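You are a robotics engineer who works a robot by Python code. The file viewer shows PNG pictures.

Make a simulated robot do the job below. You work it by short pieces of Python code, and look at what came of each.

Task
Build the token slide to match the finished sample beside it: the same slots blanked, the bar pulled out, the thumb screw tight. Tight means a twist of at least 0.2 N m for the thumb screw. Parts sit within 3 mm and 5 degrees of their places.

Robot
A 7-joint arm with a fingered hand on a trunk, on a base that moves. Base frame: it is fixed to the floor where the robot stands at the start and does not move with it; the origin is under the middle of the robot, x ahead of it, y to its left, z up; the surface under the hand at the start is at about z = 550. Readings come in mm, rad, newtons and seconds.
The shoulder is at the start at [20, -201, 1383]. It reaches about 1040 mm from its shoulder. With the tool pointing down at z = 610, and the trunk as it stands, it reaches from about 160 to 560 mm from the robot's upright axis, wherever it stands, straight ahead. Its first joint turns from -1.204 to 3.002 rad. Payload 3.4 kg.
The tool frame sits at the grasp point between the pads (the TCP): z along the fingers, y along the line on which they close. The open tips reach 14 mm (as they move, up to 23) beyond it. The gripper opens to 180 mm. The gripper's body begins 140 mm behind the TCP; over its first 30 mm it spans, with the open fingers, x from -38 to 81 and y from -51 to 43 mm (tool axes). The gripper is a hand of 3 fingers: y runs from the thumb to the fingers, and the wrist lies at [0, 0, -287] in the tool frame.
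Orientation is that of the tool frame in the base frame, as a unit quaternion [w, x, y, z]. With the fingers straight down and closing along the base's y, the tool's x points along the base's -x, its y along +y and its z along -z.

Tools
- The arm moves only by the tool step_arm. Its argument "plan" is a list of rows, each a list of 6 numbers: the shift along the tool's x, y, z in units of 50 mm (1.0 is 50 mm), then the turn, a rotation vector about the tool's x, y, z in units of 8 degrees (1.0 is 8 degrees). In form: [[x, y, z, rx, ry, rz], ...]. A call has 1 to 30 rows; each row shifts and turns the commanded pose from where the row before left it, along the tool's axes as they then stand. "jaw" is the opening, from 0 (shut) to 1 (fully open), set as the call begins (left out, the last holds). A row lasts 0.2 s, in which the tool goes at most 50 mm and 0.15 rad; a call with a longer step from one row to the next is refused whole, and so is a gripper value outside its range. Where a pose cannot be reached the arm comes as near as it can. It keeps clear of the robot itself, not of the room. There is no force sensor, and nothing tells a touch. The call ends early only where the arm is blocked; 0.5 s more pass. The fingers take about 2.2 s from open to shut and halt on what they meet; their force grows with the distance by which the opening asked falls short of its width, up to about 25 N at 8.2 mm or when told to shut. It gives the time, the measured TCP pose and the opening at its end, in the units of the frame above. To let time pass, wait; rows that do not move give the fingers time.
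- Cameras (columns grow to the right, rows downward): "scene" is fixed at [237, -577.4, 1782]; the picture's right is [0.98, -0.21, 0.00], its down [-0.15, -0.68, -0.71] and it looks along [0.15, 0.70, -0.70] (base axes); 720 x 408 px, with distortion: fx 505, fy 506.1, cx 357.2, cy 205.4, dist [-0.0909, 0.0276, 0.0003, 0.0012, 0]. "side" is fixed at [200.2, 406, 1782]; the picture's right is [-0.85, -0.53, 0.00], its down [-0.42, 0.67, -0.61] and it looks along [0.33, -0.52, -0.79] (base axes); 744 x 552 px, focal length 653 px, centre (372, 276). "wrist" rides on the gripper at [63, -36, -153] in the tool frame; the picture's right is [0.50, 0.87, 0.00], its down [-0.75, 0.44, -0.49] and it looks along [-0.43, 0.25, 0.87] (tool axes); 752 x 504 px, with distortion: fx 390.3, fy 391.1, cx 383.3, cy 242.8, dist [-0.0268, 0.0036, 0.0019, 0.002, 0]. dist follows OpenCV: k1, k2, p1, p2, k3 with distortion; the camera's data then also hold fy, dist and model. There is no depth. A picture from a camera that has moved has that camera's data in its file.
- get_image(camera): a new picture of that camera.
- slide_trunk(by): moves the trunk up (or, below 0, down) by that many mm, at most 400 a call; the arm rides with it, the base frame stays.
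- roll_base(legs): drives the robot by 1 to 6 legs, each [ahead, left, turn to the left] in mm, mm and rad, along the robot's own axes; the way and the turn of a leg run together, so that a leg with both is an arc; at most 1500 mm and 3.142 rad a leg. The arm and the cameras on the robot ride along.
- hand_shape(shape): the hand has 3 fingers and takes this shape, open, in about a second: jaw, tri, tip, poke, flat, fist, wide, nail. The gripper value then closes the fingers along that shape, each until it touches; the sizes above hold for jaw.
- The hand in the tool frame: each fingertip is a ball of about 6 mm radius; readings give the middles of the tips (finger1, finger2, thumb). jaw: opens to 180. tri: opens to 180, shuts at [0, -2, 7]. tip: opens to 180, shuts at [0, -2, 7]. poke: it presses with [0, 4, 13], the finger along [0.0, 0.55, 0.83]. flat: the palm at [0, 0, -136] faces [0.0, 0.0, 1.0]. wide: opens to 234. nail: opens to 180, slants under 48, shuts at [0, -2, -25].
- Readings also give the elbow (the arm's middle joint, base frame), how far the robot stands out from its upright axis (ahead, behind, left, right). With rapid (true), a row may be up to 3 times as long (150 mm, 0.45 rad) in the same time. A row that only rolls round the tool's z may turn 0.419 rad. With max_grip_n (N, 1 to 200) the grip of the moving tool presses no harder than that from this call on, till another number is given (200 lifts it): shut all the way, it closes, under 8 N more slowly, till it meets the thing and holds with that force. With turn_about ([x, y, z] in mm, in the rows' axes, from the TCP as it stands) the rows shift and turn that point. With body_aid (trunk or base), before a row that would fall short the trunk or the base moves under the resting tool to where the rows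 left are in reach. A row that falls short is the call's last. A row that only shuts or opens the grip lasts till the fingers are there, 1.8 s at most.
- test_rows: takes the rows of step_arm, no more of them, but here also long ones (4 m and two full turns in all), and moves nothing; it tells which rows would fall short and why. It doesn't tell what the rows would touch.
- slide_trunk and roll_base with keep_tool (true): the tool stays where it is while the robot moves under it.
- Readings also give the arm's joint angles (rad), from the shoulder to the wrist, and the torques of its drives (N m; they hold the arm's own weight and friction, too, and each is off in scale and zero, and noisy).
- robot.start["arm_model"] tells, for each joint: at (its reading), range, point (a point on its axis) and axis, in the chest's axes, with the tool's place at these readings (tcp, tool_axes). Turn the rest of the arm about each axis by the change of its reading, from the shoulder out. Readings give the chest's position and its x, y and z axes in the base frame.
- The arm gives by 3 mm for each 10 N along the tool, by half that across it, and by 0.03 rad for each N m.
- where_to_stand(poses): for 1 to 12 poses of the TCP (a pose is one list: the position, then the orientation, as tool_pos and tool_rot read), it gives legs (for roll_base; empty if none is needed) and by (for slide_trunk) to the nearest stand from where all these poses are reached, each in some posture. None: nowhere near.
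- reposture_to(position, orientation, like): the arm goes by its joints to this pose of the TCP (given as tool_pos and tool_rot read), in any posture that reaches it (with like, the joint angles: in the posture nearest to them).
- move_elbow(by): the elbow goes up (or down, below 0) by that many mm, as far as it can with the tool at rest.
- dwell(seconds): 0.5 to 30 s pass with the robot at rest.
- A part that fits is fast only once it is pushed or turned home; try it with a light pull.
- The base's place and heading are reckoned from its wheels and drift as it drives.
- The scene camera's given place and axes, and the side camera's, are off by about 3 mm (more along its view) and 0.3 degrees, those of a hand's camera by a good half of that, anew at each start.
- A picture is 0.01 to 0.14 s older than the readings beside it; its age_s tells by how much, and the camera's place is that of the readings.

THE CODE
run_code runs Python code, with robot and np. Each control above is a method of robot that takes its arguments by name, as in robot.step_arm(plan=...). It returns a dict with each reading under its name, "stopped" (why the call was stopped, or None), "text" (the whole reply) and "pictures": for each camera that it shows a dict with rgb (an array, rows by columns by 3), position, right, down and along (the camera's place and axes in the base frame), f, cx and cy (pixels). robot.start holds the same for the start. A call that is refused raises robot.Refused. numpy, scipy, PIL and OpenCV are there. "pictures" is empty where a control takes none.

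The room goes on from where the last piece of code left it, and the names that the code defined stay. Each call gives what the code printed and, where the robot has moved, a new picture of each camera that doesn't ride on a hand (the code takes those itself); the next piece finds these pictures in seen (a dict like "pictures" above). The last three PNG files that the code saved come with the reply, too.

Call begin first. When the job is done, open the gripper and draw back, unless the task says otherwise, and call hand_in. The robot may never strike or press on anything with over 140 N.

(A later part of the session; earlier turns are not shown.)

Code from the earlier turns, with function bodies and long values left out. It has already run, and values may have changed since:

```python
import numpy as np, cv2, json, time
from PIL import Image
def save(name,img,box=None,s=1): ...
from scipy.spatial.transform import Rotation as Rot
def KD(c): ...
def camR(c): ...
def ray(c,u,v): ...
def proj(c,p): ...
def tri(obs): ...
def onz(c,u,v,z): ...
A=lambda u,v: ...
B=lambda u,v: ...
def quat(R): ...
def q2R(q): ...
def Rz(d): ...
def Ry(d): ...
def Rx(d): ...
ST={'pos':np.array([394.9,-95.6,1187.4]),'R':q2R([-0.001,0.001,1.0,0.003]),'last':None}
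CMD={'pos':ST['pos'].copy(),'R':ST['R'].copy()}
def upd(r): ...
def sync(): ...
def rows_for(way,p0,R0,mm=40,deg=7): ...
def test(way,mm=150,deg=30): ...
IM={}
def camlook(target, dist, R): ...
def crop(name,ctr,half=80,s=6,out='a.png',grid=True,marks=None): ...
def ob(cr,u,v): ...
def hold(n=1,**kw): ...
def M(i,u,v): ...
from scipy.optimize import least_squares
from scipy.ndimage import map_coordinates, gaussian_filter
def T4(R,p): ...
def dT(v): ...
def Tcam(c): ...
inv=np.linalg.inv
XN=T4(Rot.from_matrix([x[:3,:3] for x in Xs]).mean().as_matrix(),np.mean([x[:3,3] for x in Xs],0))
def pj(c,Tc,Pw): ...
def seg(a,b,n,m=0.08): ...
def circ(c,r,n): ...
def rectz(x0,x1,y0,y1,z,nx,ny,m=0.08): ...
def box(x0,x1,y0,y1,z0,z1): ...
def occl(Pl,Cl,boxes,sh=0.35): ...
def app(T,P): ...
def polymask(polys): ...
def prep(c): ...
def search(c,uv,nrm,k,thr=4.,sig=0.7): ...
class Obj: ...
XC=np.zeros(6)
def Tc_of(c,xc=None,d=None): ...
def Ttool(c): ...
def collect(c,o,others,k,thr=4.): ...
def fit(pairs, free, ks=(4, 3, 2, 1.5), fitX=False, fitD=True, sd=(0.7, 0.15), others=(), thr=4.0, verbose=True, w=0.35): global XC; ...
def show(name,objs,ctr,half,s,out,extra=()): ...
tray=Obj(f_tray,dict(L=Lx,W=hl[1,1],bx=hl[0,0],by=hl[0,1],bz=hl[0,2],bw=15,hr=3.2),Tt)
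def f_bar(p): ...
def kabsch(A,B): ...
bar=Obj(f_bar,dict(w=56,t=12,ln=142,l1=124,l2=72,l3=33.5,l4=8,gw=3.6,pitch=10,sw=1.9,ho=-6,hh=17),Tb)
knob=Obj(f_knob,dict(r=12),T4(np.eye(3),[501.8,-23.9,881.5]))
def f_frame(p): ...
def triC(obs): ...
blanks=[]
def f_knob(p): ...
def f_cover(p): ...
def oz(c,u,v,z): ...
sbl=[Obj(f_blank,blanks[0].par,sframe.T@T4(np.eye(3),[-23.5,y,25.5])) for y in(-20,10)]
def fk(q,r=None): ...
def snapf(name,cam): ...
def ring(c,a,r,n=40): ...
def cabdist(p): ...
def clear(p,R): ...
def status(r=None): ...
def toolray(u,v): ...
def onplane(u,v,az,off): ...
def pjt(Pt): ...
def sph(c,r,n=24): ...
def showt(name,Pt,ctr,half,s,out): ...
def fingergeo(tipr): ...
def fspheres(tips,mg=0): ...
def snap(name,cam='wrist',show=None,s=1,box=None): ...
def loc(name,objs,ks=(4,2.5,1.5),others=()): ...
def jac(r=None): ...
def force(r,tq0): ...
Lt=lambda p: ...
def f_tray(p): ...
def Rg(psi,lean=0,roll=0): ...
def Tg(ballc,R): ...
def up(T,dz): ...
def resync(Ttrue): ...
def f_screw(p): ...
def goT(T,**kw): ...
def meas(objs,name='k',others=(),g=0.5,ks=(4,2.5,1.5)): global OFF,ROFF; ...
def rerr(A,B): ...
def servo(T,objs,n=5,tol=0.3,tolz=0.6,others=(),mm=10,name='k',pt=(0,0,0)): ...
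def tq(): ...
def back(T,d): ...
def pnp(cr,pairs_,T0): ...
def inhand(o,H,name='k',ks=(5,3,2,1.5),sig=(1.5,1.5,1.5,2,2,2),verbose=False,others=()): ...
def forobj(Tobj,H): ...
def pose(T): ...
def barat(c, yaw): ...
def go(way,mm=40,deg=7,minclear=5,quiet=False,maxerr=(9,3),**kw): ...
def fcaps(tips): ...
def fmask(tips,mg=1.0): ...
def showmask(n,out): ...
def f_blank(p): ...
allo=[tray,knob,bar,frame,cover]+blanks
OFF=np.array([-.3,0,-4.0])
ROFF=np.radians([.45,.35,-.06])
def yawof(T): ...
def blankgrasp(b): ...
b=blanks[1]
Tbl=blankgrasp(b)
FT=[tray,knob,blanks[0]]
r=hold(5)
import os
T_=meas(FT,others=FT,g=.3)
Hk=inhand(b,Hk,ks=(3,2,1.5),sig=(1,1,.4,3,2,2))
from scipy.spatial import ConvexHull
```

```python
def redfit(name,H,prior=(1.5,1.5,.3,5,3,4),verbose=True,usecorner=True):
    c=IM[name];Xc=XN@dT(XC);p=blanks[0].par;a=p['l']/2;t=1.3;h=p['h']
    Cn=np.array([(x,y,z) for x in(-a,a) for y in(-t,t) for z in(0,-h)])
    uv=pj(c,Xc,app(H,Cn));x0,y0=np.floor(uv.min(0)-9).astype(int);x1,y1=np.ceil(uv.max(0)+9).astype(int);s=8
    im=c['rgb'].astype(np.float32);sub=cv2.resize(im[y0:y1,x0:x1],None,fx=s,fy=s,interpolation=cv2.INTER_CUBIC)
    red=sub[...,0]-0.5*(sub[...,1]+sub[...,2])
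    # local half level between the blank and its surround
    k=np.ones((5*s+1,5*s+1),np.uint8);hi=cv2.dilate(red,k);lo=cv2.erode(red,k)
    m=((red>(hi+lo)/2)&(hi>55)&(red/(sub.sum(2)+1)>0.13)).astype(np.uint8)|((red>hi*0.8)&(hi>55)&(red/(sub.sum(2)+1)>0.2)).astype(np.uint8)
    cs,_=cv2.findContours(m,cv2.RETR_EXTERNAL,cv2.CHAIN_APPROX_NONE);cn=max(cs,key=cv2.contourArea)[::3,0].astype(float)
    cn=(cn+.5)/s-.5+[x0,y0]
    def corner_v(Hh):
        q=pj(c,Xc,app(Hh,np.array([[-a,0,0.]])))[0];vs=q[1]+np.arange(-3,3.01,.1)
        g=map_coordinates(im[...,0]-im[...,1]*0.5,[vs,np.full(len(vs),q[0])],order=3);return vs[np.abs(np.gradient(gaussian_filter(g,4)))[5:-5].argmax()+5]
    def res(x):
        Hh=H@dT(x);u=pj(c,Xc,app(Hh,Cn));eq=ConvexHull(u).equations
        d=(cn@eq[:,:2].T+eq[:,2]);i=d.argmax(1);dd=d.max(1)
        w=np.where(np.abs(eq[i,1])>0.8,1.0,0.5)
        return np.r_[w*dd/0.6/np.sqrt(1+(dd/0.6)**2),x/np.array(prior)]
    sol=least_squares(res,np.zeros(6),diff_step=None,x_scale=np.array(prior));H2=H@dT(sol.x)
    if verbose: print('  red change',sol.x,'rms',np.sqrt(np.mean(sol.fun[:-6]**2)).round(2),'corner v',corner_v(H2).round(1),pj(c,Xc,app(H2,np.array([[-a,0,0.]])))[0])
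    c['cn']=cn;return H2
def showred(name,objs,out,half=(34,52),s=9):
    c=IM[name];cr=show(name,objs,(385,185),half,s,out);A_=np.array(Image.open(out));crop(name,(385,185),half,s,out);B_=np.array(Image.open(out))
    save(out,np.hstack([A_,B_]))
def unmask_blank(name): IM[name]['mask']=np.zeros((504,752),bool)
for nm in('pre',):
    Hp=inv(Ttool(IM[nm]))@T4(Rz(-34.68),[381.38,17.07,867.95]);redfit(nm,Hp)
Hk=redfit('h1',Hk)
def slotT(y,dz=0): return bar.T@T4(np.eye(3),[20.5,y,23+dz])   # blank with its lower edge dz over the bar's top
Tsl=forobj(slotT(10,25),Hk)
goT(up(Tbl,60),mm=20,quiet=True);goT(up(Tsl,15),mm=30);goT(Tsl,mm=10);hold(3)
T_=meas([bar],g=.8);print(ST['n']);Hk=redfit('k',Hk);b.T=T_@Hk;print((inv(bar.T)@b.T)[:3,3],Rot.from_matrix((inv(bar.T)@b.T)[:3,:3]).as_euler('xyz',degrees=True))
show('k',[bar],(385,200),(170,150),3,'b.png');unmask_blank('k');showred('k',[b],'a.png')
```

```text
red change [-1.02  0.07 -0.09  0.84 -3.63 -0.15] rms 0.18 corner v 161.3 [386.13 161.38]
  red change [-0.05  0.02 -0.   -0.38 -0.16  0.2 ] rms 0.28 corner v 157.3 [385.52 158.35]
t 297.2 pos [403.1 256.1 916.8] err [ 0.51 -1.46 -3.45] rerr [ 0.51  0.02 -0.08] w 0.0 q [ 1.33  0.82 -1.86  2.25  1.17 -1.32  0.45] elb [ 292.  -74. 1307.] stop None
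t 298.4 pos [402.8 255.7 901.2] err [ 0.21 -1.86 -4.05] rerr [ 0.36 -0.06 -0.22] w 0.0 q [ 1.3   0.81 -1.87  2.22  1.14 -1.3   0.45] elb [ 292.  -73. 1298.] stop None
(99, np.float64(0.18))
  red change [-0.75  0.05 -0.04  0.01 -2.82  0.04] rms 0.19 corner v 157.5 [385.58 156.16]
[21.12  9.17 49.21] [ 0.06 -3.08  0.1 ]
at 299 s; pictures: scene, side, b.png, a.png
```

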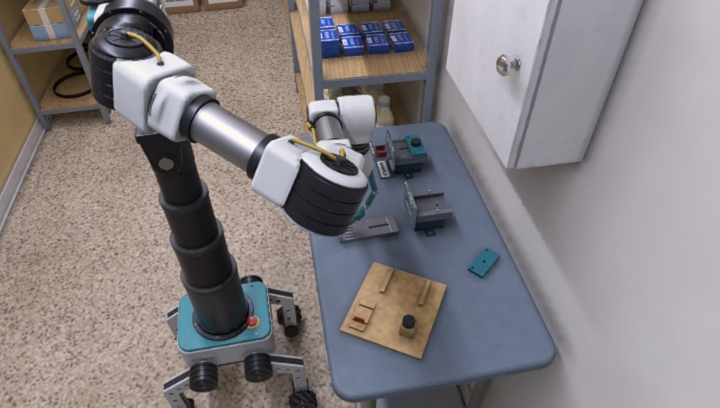

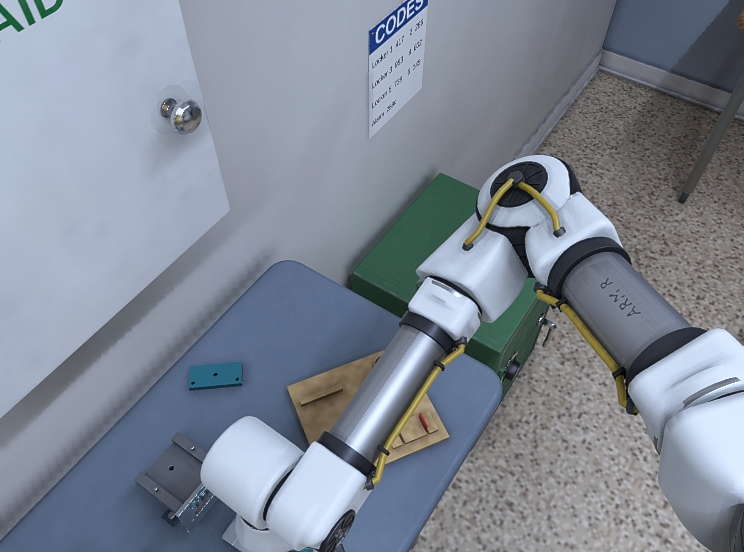

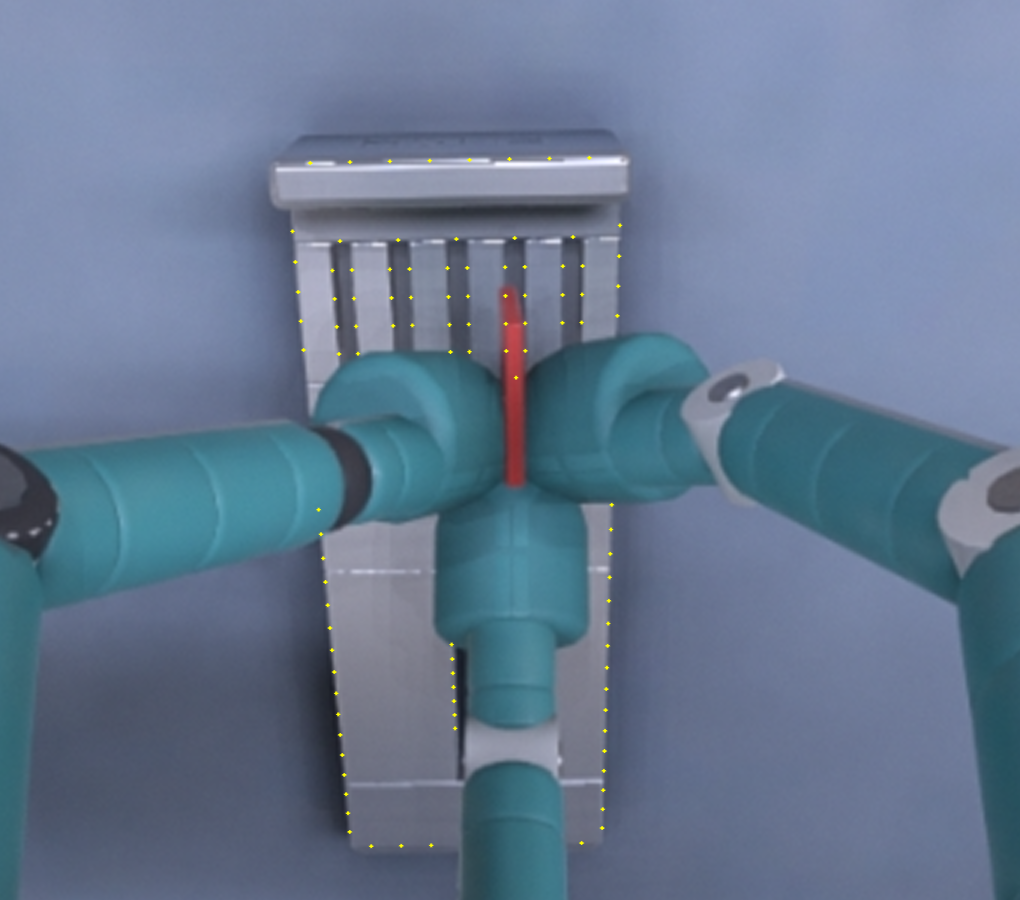

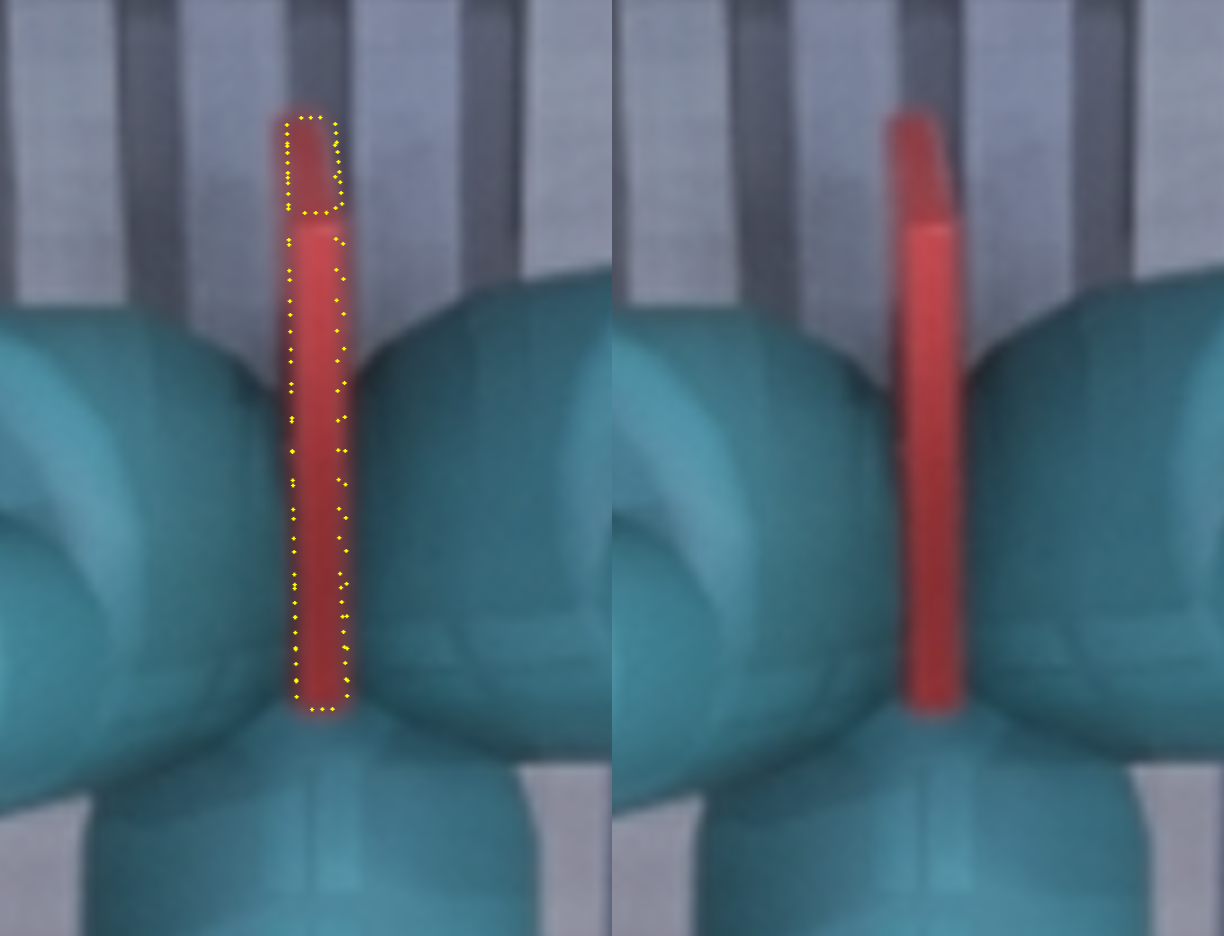

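```python
def redpts(name,H):
    c=IM[name];Xc=XN@dT(XC);im=c['rgb'].astype(np.float32);red=im[...,0]-0.5*(im[...,1]+im[...,2])
    q=pj(c,Xc,app(H,KP))
    def samp(u,v): return map_coordinates(red,[v,u],order=3)
    def ucen(u0,v0,v1):
        us=u0+np.arange(-7,7.01,.1);pr=np.mean([samp(us,np.full(len(us),v)) for v in np.arange(v0,v1+.01,.5)],0)
        i=np.argmax(gaussian_filter(pr,8));pk=pr[i]
        hl=(pk+pr[:i].min())/2;hr=(pk+pr[i:].min())/2
        l=i
        while l>0 and pr[l]>hl: l-=1
        r_=i
        while r_<len(us)-1 and pr[r_]>hr: r_+=1
        return (us[l]+us[r_])/2,us[r_]-us[l]
    def vedge(u,v0,sgn,w=4.5):
        vs=v0+np.arange(-w,w+.01,.05);pr=np.mean([samp(np.full(len(vs),u+du),vs) for du in(-1,0,1)],0)
        g=sgn*np.gradient(gaussian_filter(pr,14,mode='nearest'));return vs[g.argmax()]
    out=[];ws=[]
    u=q[0,0];v=q[0,1]
    for _ in range(2): u,w=ucen(u,v+1.5,v+3);v=vedge(u,v,1)
    out.append([u,v]);ws.append(w)
    u=q[1,0];v=q[1,1]
    for _ in range(2): u,w=ucen(u,v+2,v+6);v=vedge(u,v,1)
    out.append([u,v]);ws.append(w)
    u=q[2,0];v=q[2,1]
    for _ in range(2): u,w=ucen(u,v-7,v-2);v=vedge(u,v,-1)
    out.append([u,v]);ws.append(w)
    out=np.array(out);out[0,0]+=(out[0,0]-out[1,0])*2.2/max(out[1,1]-out[0,1]-2.2,5)*0.6
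    return out,np.array(ws)
KP=np.array([[-12,0,-23],[-12,0,0],[12,0,0.]])
def redfit(name,H,prior=(3,3,.25,8,6,8),verbose=True):
    c=IM[name];Xc=XN@dT(XC);q,ws=redpts(name,H)
    sol=least_squares(lambda x:np.r_[(pj(c,Xc,app(H@dT(x),KP))-q).ravel()/0.25,x/np.array(prior)],np.zeros(6))
    if verbose: print('  red',q.ravel(),'w',ws,'chg',sol.x,'res',np.abs(sol.fun[:6]).max().round(1))
    return H@dT(sol.x)
redfit('pre',Hp)
H0=Hp.copy();Hk=redfit('h1',H0@T4(np.eye(3),[-1.8,.3,0]));Hk=redfit('k',Hk)
def rel(A,B):
    D_=inv(A)@B;return np.r_[D_[:3,3],Rot.from_matrix(D_[:3,:3]).as_euler('xyz',degrees=True)]
print(rel(Hp,Hk));b.T=Ttool(IM['k'])@Hk;print(rel(bar.T,b.T))
showred('k',[b],'a.png')
```

```text
red [385.66 148.61 386.18 160.91 385.95 215.62] w [4.7 6.5 6. ] chg [-1.14  0.08  0.01 -0.08 -3.63 -0.22] res 0.2
  red [383.65 144.98 385.68 157.32 386.09 211.94] w [4.9 6.2 6.4] chg [-0.9  -0.29 -0.08 -1.89 -3.2   0.38] res 0.8
  red [383.94 145.25 385.67 157.21 386.24 211.75] w [5.6 6.6 6.4] chg [-0.03  0.04 -0.11  0.33 -0.47  0.15] res 1.3
[-2.72  0.04 -0.19 -1.58 -3.66  0.6 ]
[21.56  9.17 49.04 -1.26 -1.69 -0.04]
at 299 s; pictures: a.png
```

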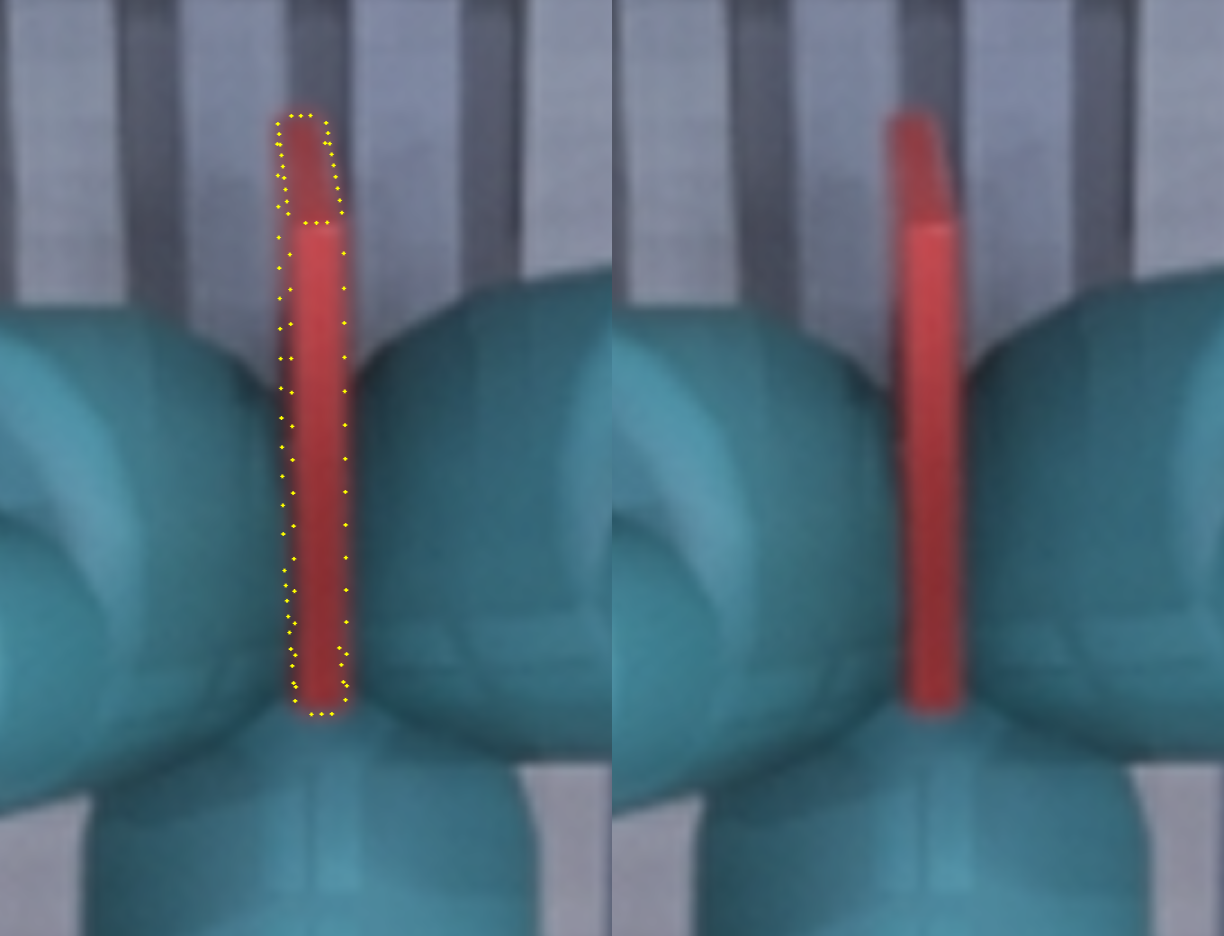

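```python
Tflat=T4(Rz(-34.68),[381.38,17.07,867.95])
for nm,Tb_ in(('u0',Tflat),('pre',Tflat),('b3',T4(Rz(-36.2),[385.52,17.54,867.92])),('v4',sbl[1].T)):
    Hh=inv(Ttool(IM[nm]))@Tb_;print(nm,pj(IM[nm],XN@dT(XC),app(Hh,KP)).ravel(),redpts(nm,Hh)[0].ravel())
ims=[]
for nm,Tb_ in(('u0',Tflat),('pre',Tflat),('v4',sbl[1].T)):
    show(nm,[],app(Tb_,np.array([[-4,0,-4.]]))[0],(18,42),11,'a.png',extra=app(Tb_,KP));ims.append(np.array(Image.open('a.png')))
save('a.png',np.hstack(ims))
```

```text
Traceback (most recent call last):
  File "code50", line 4, in <module>
    Hh=inv(Ttool(IM[nm]))@Tb_;print(nm,pj(IM[nm],XN@dT(XC),app(Hh,KP)).ravel(),redpts(nm,Hh)[0].ravel())
                                                                               ~~~~~~^^^^^^^
  File "code49", line 20, in redpts
    for _ in range(2): u,w=ucen(u,v+1.5,v+3);v=vedge(u,v,1)
                           ~~~~^^^^^^^^^^^^^
  File "code49", line 9, in ucen
    hl=(pk+pr[:i].min())/2;hr=(pk+pr[i:].min())/2
           ~~~~~~~~~~^^
ValueError: zero-size array to reduction operation minimum which has no identity
at 299 s; pictures: none, as the robot has not moved
```

```python
ims=[]
for nm,Tb_ in(('u0',Tflat),('pre',Tflat),('v4',sbl[1].T)):
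    show(nm,[],app(Tb_,np.array([[-4,0,-4.]]))[0],(18,42),11,'a.png',extra=app(Tb_,KP));ims.append(np.array(Image.open('a.png')))
save('a.png',np.hstack(ims))
```

```text
at 299 s; pictures: a.png
```

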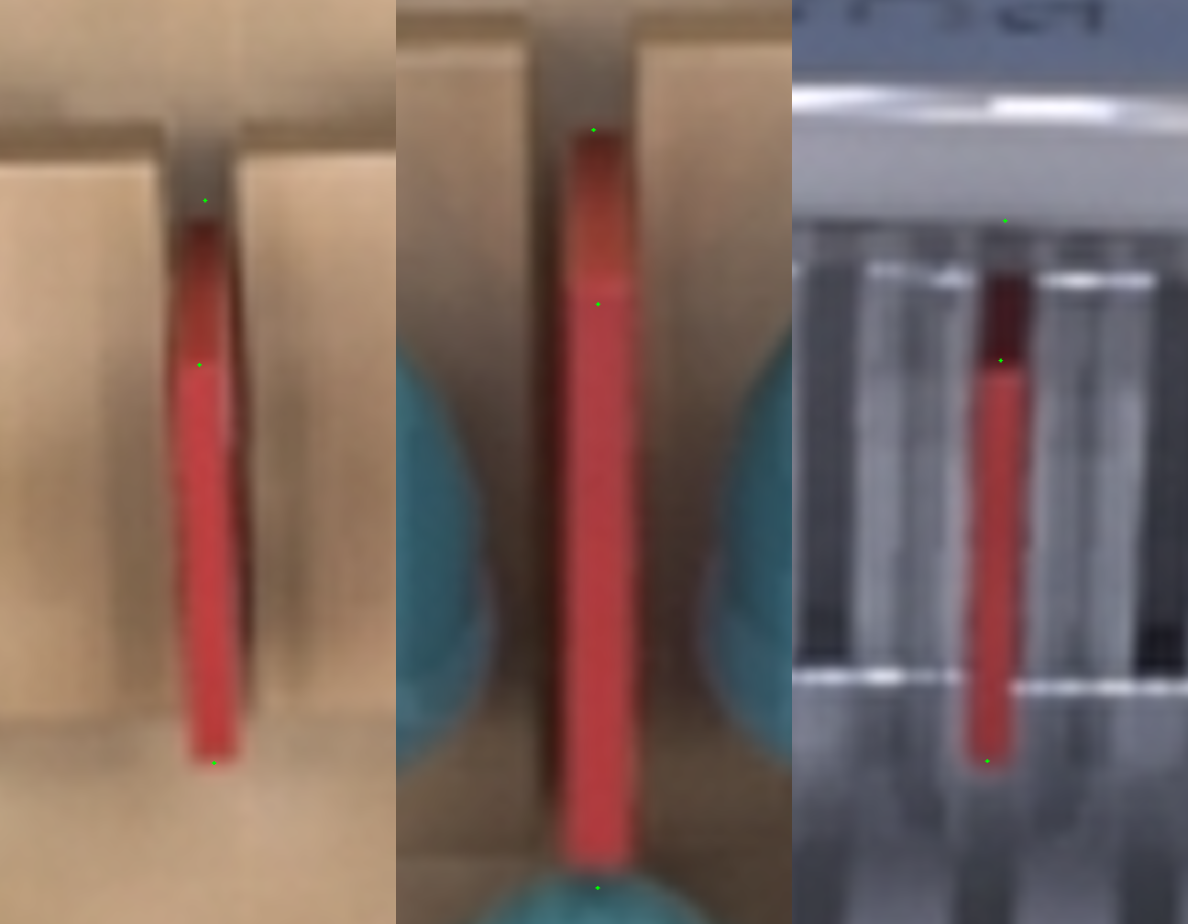

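```python
KP=np.array([[-12,0,-19.7],[-12,0,0],[12,0,0.]])
Hk=redfit('h1',Hk,prior=(3,3,.1,8,2,8));Hk=redfit('k',Hk,prior=(3,3,.1,8,2,8));print(rel(Hp,Hk))
def bstate(g=0.5,upd_=True):
    global Hk
    snap('k');c=IM['k']
    q=pj(c,XN@dT(XC),app(Hk,np.array([(x,y,z) for x in(-12.5,12.5) for y in(-2,2) for z in(0,-23.5)])))
    m=np.zeros((504,752),np.uint8);cv2.fillConvexPoly(m,cv2.convexHull(q.astype(np.int32)),1);c['mask']|=cv2.dilate(m,np.ones((5,5)))>0
    T_,n,md=loc('k',[bar],ks=(4,2.5,1.5))
    global OFF,ROFF
    if g: OFF=OFF+g*(T_[:3,3]-CMD['pos']-OFF);ROFF=ROFF+g*.5*(Rot.from_matrix(T_[:3,:3]@CMD['R'].T).as_rotvec()-ROFF)
    H2=redfit('k',Hk,prior=(1,1,.1,3,.7,3),verbose=False)
    ch=rel(Hk,H2)
    if upd_: Hk=H2
    b.T=T_@H2;L=inv(bar.T)@b.T;e=app(L,np.array([[-12,0,-23],[12,0,-23.]]))
    print('   bottom near',e[0],'far',e[1],'rpy',rel(bar.T,b.T)[3:],'chg',ch,n,round(md,2))
    return e
ys=10*bar.par['pitch']/10
goT(forobj(slotT(ys,8),Hk),mm=8,quiet=True);hold(3);bstate(.8)
for i in range(6):
    goT(forobj(slotT(ys,2),Hk),mm=4,quiet=True);hold(3);e=bstate(.5)
    if abs(e[:,1]-ys).max()<0.25 and abs(e[:,0].mean()-20.5)<0.4: break
unmask_blank('k');showred('k',[b],'a.png')
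```

```text
red [383.63 144.98 385.67 157.31 386.05 211.92] w [5.  6.2 6.4] chg [ 0.02 -0.04  0.01 -0.67  2.46 -0.11] res 1.0
  red [383.92 145.23 385.67 157.19 386.24 211.77] w [5.6 6.6 6.4] chg [-0.04  0.04  0.01  0.38 -0.35  0.19] res 0.4
[-2.74  0.04 -0.17 -1.87 -1.55  0.6 ]
   bottom near [ 8.79 10.65  8.31] far [32.79 10.62  8.13] rpy [-0.94  0.44 -0.08] chg [ 0.11  0.03  0.01 -0.49  0.27 -0.04] 84 0.2
   bottom near [8.17 9.7  2.29] far [32.17  9.68  2.3 ] rpy [ 0.21 -0.02 -0.03] chg [ 0.   -0.02  0.02  0.43  0.19  0.09] 81 0.21
   bottom near [8.31 9.84 2.2 ] far [32.31  9.84  2.13] rpy [ 0.06  0.17 -0.01] chg [ 0.03 -0.    0.01 -0.14  0.19  0.  ] 81 0.18
at 304 s; pictures: scene, side, a.png
```

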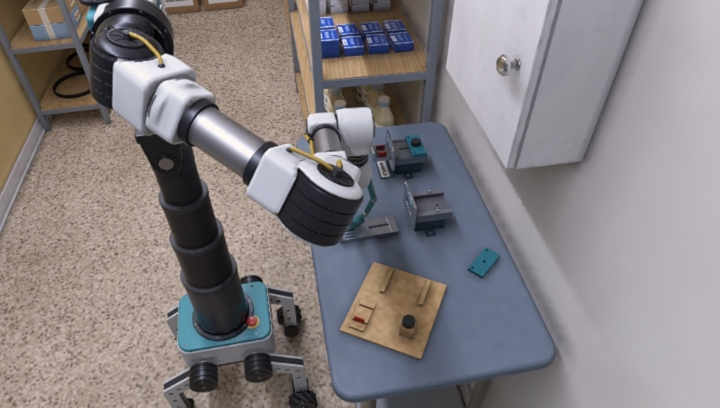

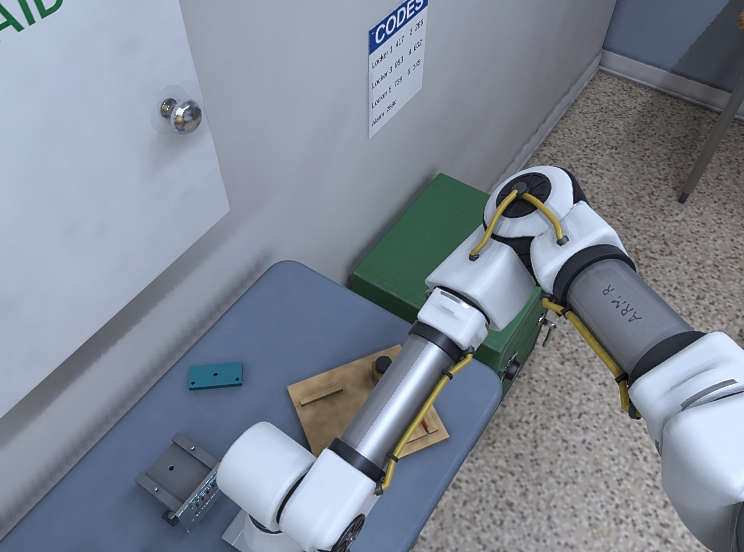

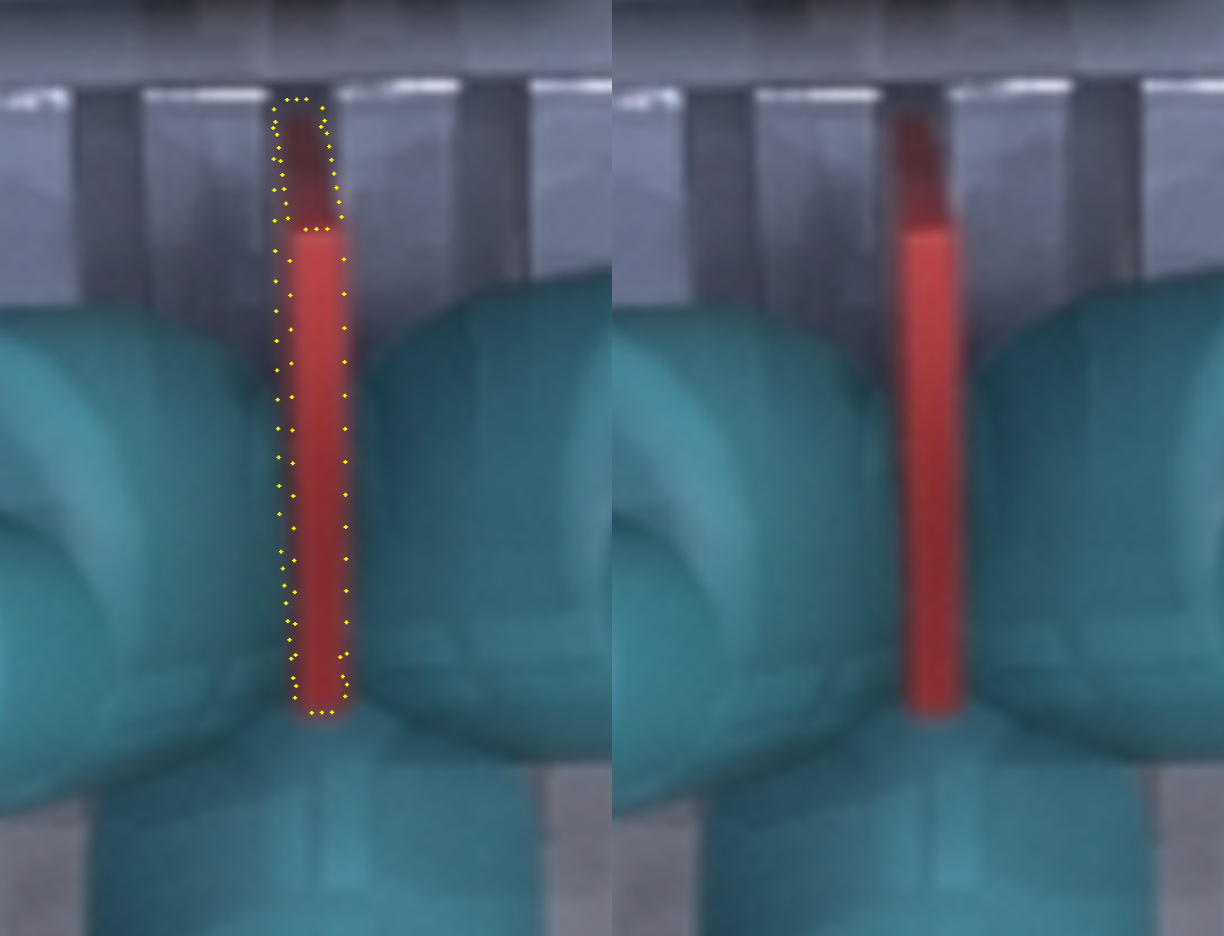

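```python
def topshift():
    c=IM['k'];q=pj(c,XN@dT(XC),app(Hk,KP))
    try: return (redpts('k',Hk)[0]-q).ravel()
    except Exception as ex: return np.full(6,np.nan)
def bstate2(g=0.3):
    global OFF
    snap('k');c=IM['k']
    q=pj(c,XN@dT(XC),app(Hk,np.array([(x,y,z) for x in(-12.5,12.5) for y in(-2,2) for z in(0,-23.5)])))
    m=np.zeros((504,752),np.uint8);cv2.fillConvexPoly(m,cv2.convexHull(q.astype(np.int32)),1);c['mask']|=cv2.dilate(m,np.ones((5,5)))>0
    T_,n,md=loc('k',[bar],ks=(4,2.5,1.5));b.T=T_@Hk
    OFF[:2]=OFF[:2]+g*(T_[:3,3]-CMD['pos']-OFF)[:2]
    return app(inv(bar.T)@b.T,np.array([[0,0,-23.]]))[0],topshift()
def insert(ys,steps):
    tq0=tq()
    for dz in steps:
        r=goT(forobj(slotT(ys,dz),Hk),mm=4,quiet=True);r=hold(1);e,s=bstate2();f=force(r,tq0)
        print(dz,'bottom',e,'shift px',s,'F',f)
        if f[2]>4 or np.nanmax(np.abs(s[2:]))>2.5: print('halt');break
insert(ys,[1,0,-1,-2,-3.2])
unmask_blank('k');showred('k',[b],'a.png')
```

```text
1 bottom [20.7   9.94  0.93] shift px [-0.38 -0.2  -0.3  -0.4   0.   -0.05] F [-0.24 -0.28  0.96]
0 bottom [19.59 10.38 -0.02] shift px [-0.43 -0.25 -0.3  -0.3   0.   -0.05] F [-0.03 -0.21  0.72]
-1 bottom [19.68 10.58 -0.94] shift px [-0.29 -0.2  -0.2  -0.65 -0.1  -0.2 ] F [-0.24 -0.42  1.18]
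-2 bottom [18.61  9.89 -1.96] shift px [-0.06 -0.15 -0.2  -0.6  -0.1  -0.25] F [ 0.21  0.83 -0.01]
-3.2 bottom [20.08  9.96 -2.94] shift px [-0.32 -0.5  -0.15  0.45  0.    0.55] F [ 0.36 -0.6   1.41]
at 308 s; pictures: scene, side, a.png
```

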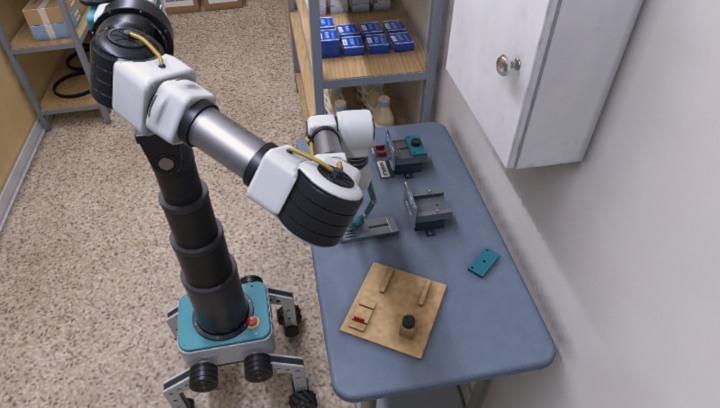

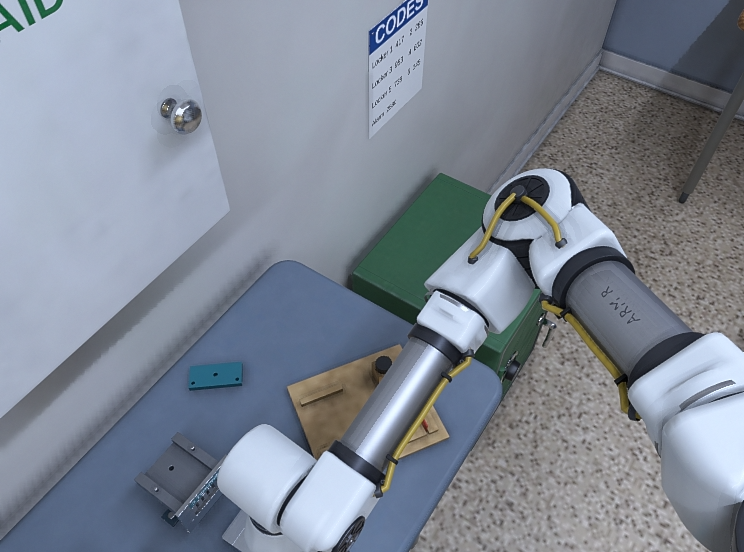

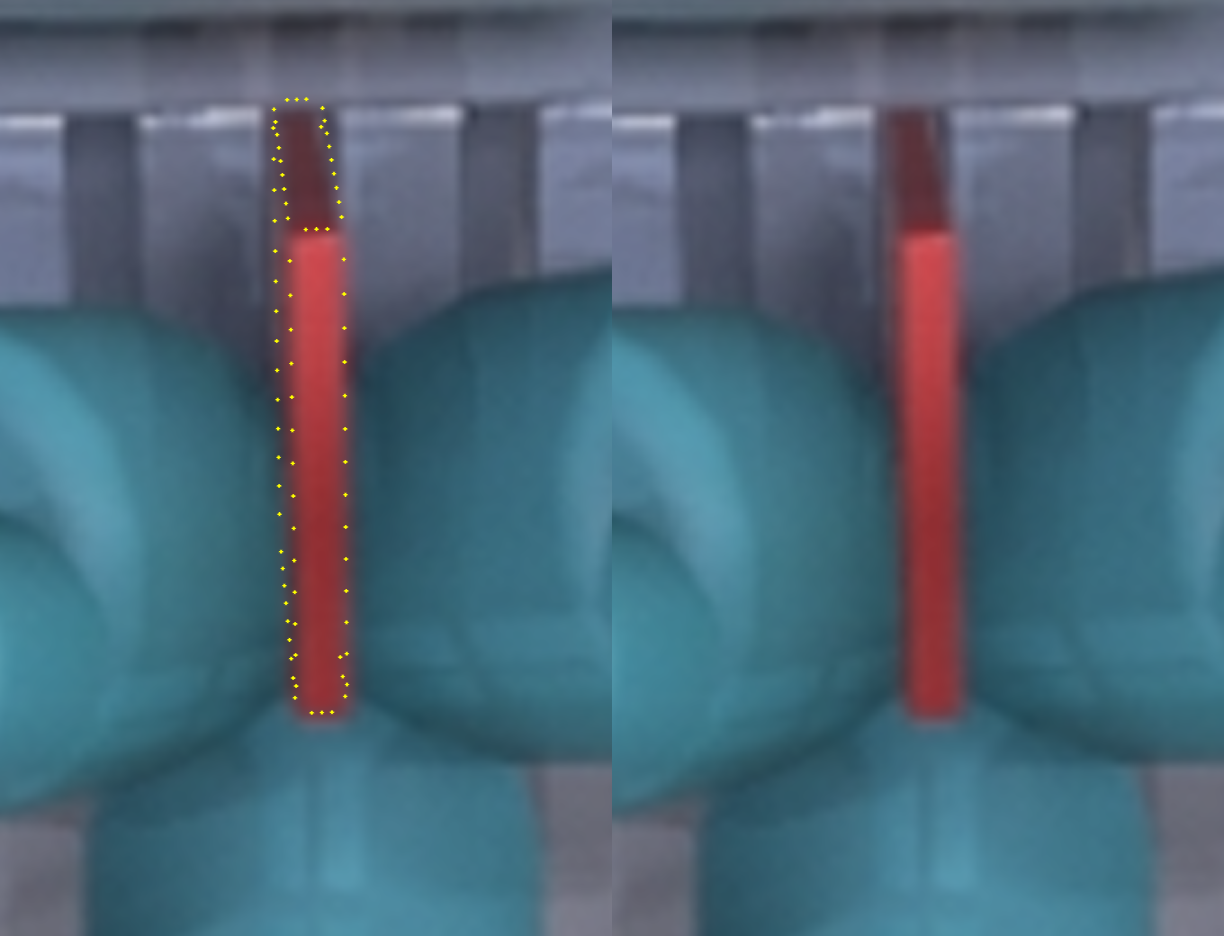

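```python
def insert(ys,steps,g=0.15):
    tq0=tq()
    for dz in steps:
        r=goT(forobj(slotT(ys,dz),Hk),mm=4,quiet=True);r=hold(1);e,s=bstate2(g);f=force(r,tq0)
        print(dz,'bottom',e,'shift px',s[2:],'F',f)
        if f[2]>4 or np.nanmax(np.abs(s[2:]))>2.5: print('halt');break
insert(ys,[-4.5,-6,-7.5,-8.7,-9.7,-10.5])
show('k',[bar],(385,200),(170,150),3,'b.png');unmask_blank('k');showred('k',[b],'a.png')
```

```text
-4.5 bottom [20.84 10.25 -4.18] shift px [-0.3   2.85  0.    1.4 ] F [0.24 0.1  0.2 ]
halt
at 309 s; pictures: scene, side, b.png, a.png
```

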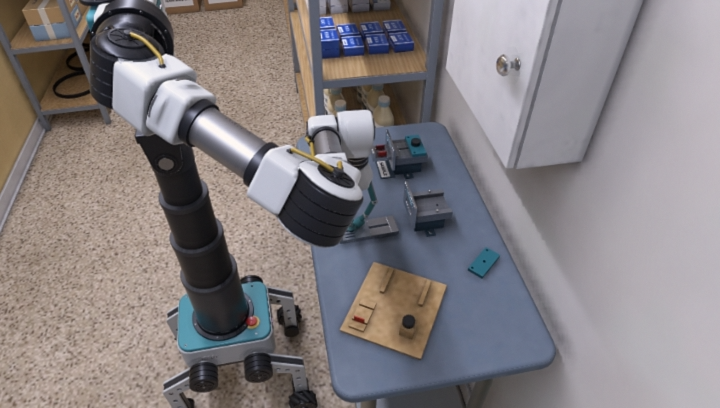

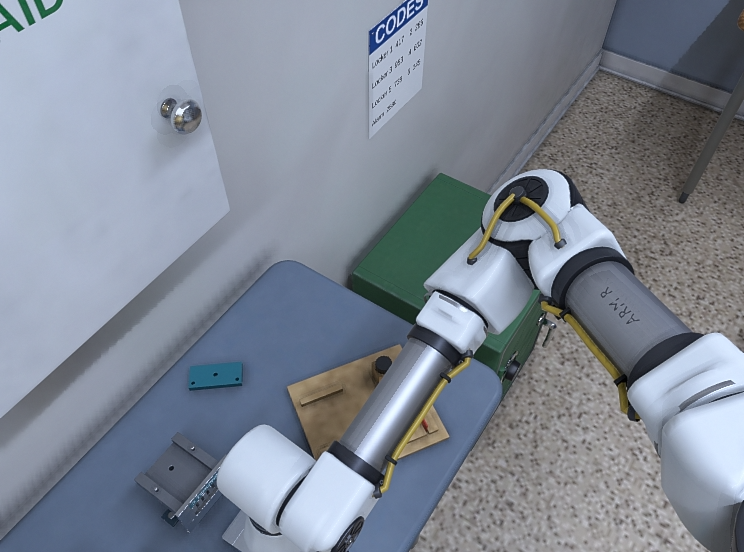

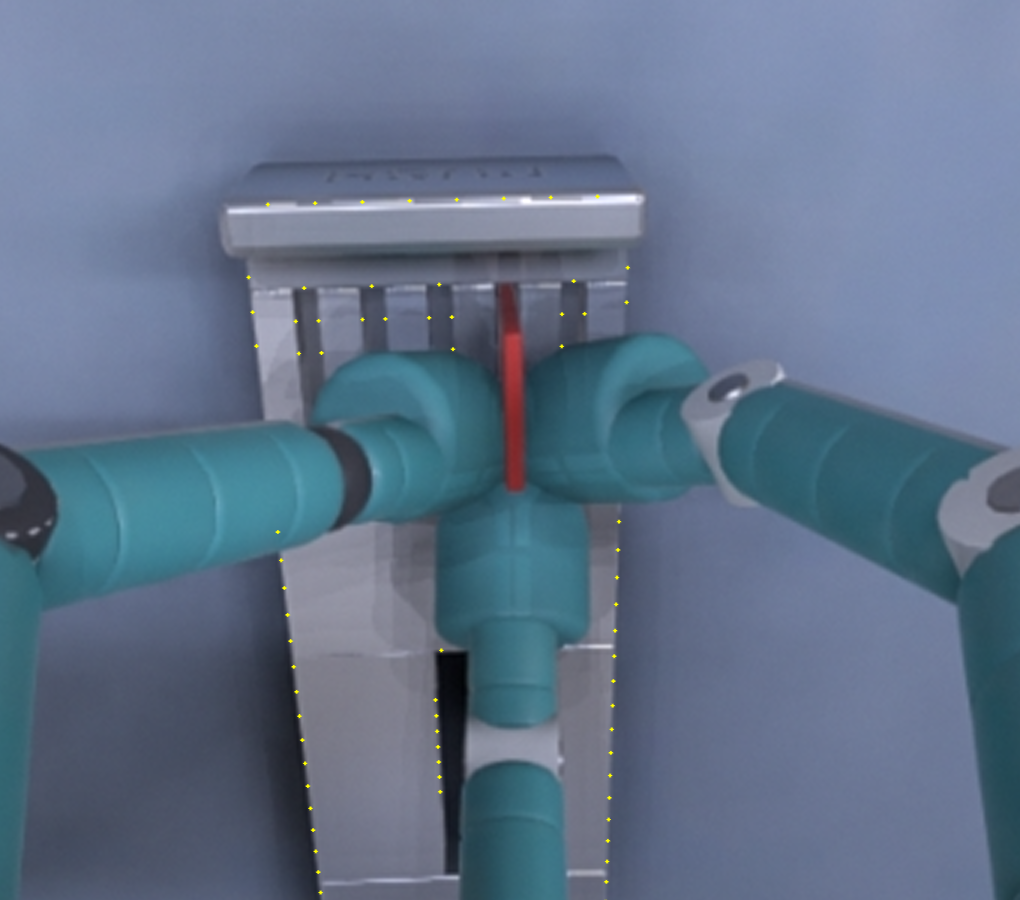

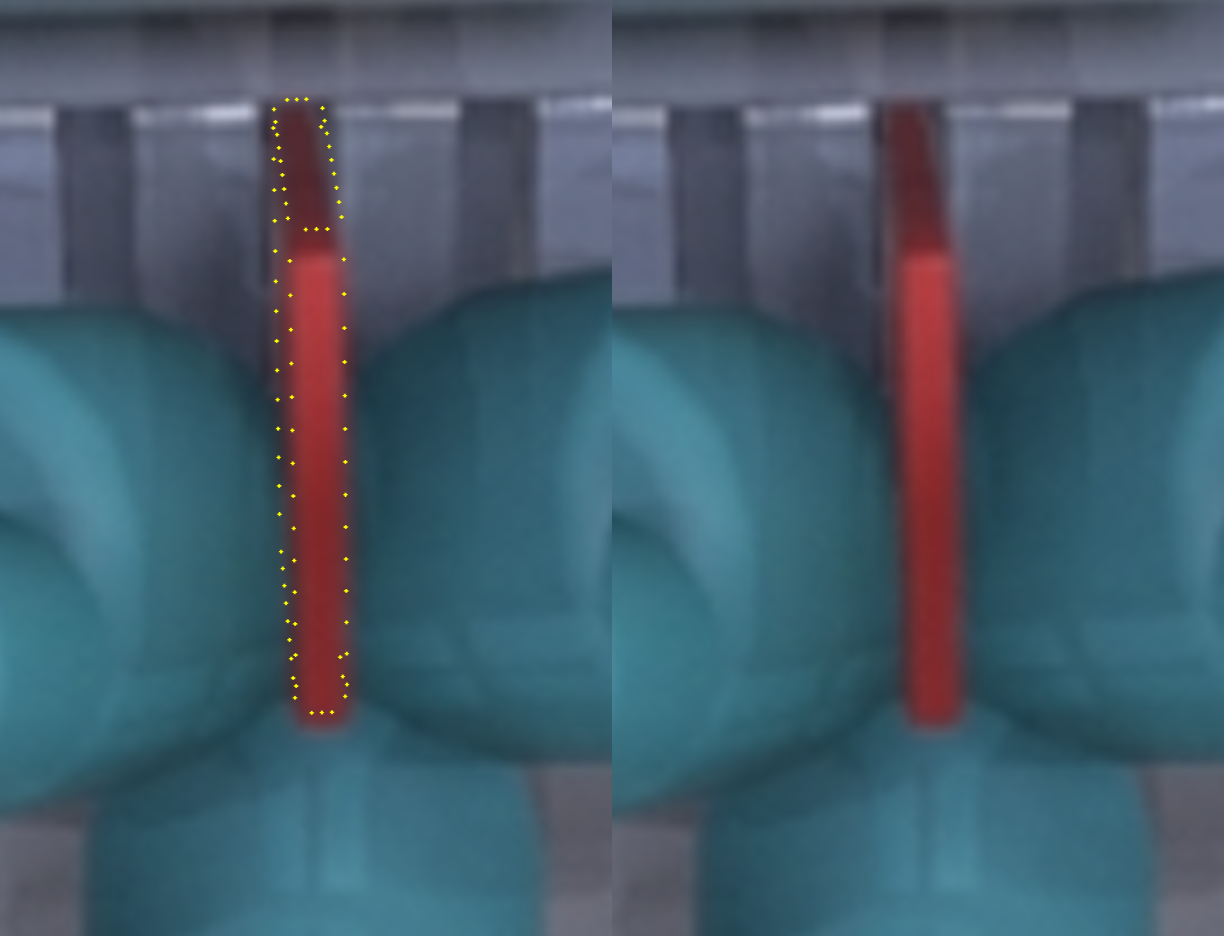

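```python
IM['stuck']=IM['k']
goT(forobj(slotT(ys,5),Hk),mm=3,quiet=True);hold(3);snap('k')
Hk0=Hk.copy()
Hk=Hk@T4(np.eye(3),[6,0,-4.5])@dT([0,0,0,0,6,0])@T4(np.eye(3),[-6,0,4.5])
Hk=redfit('k',Hk,prior=(2,2,.15,5,4,5));print(rel(Hk0,Hk))
bstate(.5,False)
unmask_blank('k');showred('k',[b],'a.png')
```

```text
red [383.45 144.97 385.59 157.35 386.11 211.79] w [5.8 6.5 6.3] chg [-0.86 -0.08 -0.01 -0.3  -6.13 -0.1 ] res 0.2
[-0.35 -0.08  0.68 -0.3  -0.13 -0.09]
   bottom near [8.52 9.87 5.64] far [32.52  9.86  5.62] rpy [-0.15  0.06 -0.04] chg [-0.01  0.01 -0.    0.07 -0.14  0.05] 78 0.18
at 311 s; pictures: scene, side, a.png
```

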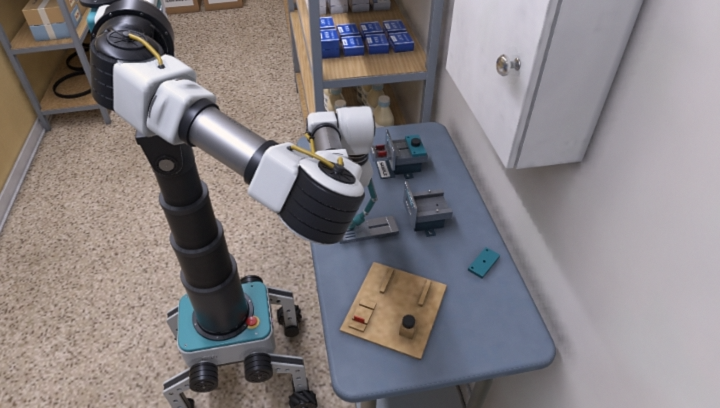

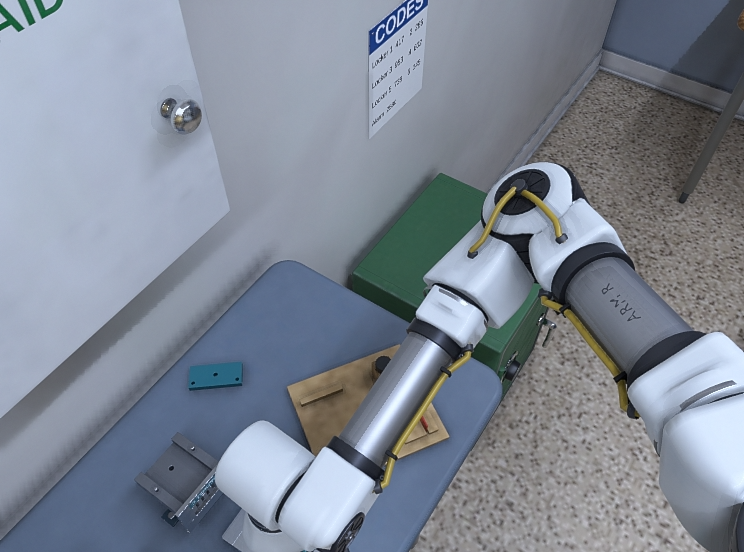

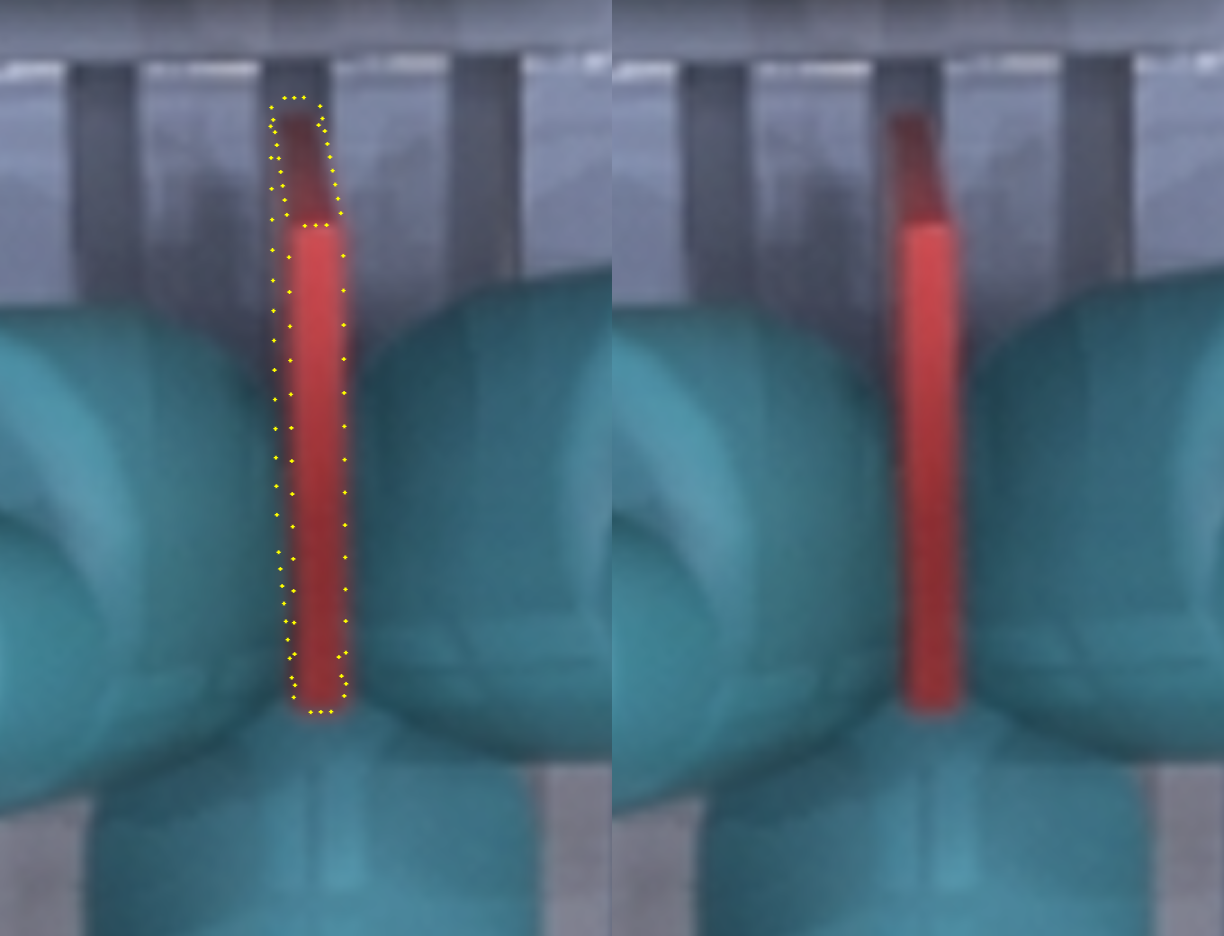

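```python
Hk=Hk0.copy();Hk=redfit('k',Hk,prior=(1,1,.05,3,.5,3))
Tsolid=lambda dz:forobj(bar.T@T4(np.eye(3),[48,ys,23+dz]),Hk)
goT(Tsolid(6),mm=12,quiet=True);hold(2);tq0=tq()
for dz in[3,2,1,0,-1,-2,-3,-4,-5]:
    r=goT(Tsolid(dz),mm=4,quiet=True);r=hold(1);e,s=bstate2(0);print(dz,e,s,force(r,tq0))
    if np.nanmax(np.abs(s[2:]))>1.6: break
unmask_blank('k');showred('k',[b],'a.png')
goT(Tsolid(5),mm=4,quiet=True);hold(2);print(bstate2(0))
```

```text
red [383.47 145.01 385.58 157.29 386.17 211.73] w [5.8 6.4 6.4] chg [-0.14 -0.04  0.   -0.27 -0.15 -0.02] res 0.4
3 [48.71 11.1   3.13] [ 0.01  0.1  -0.05 -0.1   0.    0.1 ] [-0.62 -0.09  0.45]
2 [48.61 10.37  2.17] [-0.04  0.1  -0.1  -0.1  -0.    0.1 ] [-1.11 -0.02  0.81]
1 [47.99 10.92  0.89] [ 0.02  0.15 -0.1  -0.15  0.    0.1 ] [-0.24  0.04 -0.02]
0 [47.98 10.5  -0.38] [ 0.07  0.15 -0.1  -0.1   0.    0.1 ] [-0.85  0.04 -0.08]
-1 [48.18 10.72 -0.29] [ 0.07  0.2  -0.1  -0.1  -0.    0.1 ] [-0.31  0.3  -0.89]
-2 [48.11 10.16 -0.68] [ 0.31  0.1  -0.15  0.1  -0.05  0.25] [-0.2   1.02  0.03]
-3 [48.27 10.29 -1.03] [ 0.03  0.05 -0.15  0.2   0.    0.55] [-1.05 -0.22  2.56]
-4 [48.74 10.56 -1.96] [-0.33  0.1  -0.3   1.   -0.2   1.05] [-1.8  -0.8   5.75]
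-5 [48.44 10.8  -2.28] [-0.69  0.55 -0.2   0.7  -0.2   1.25] [-0.99 -0.97  6.6 ]
(array([47.61, 10.6 ,  5.38]), array([-0.23, -0.05, -0.4 , -0.35, -0.3 , -0.  ]))
at 321 s; pictures: scene, side, a.png
```

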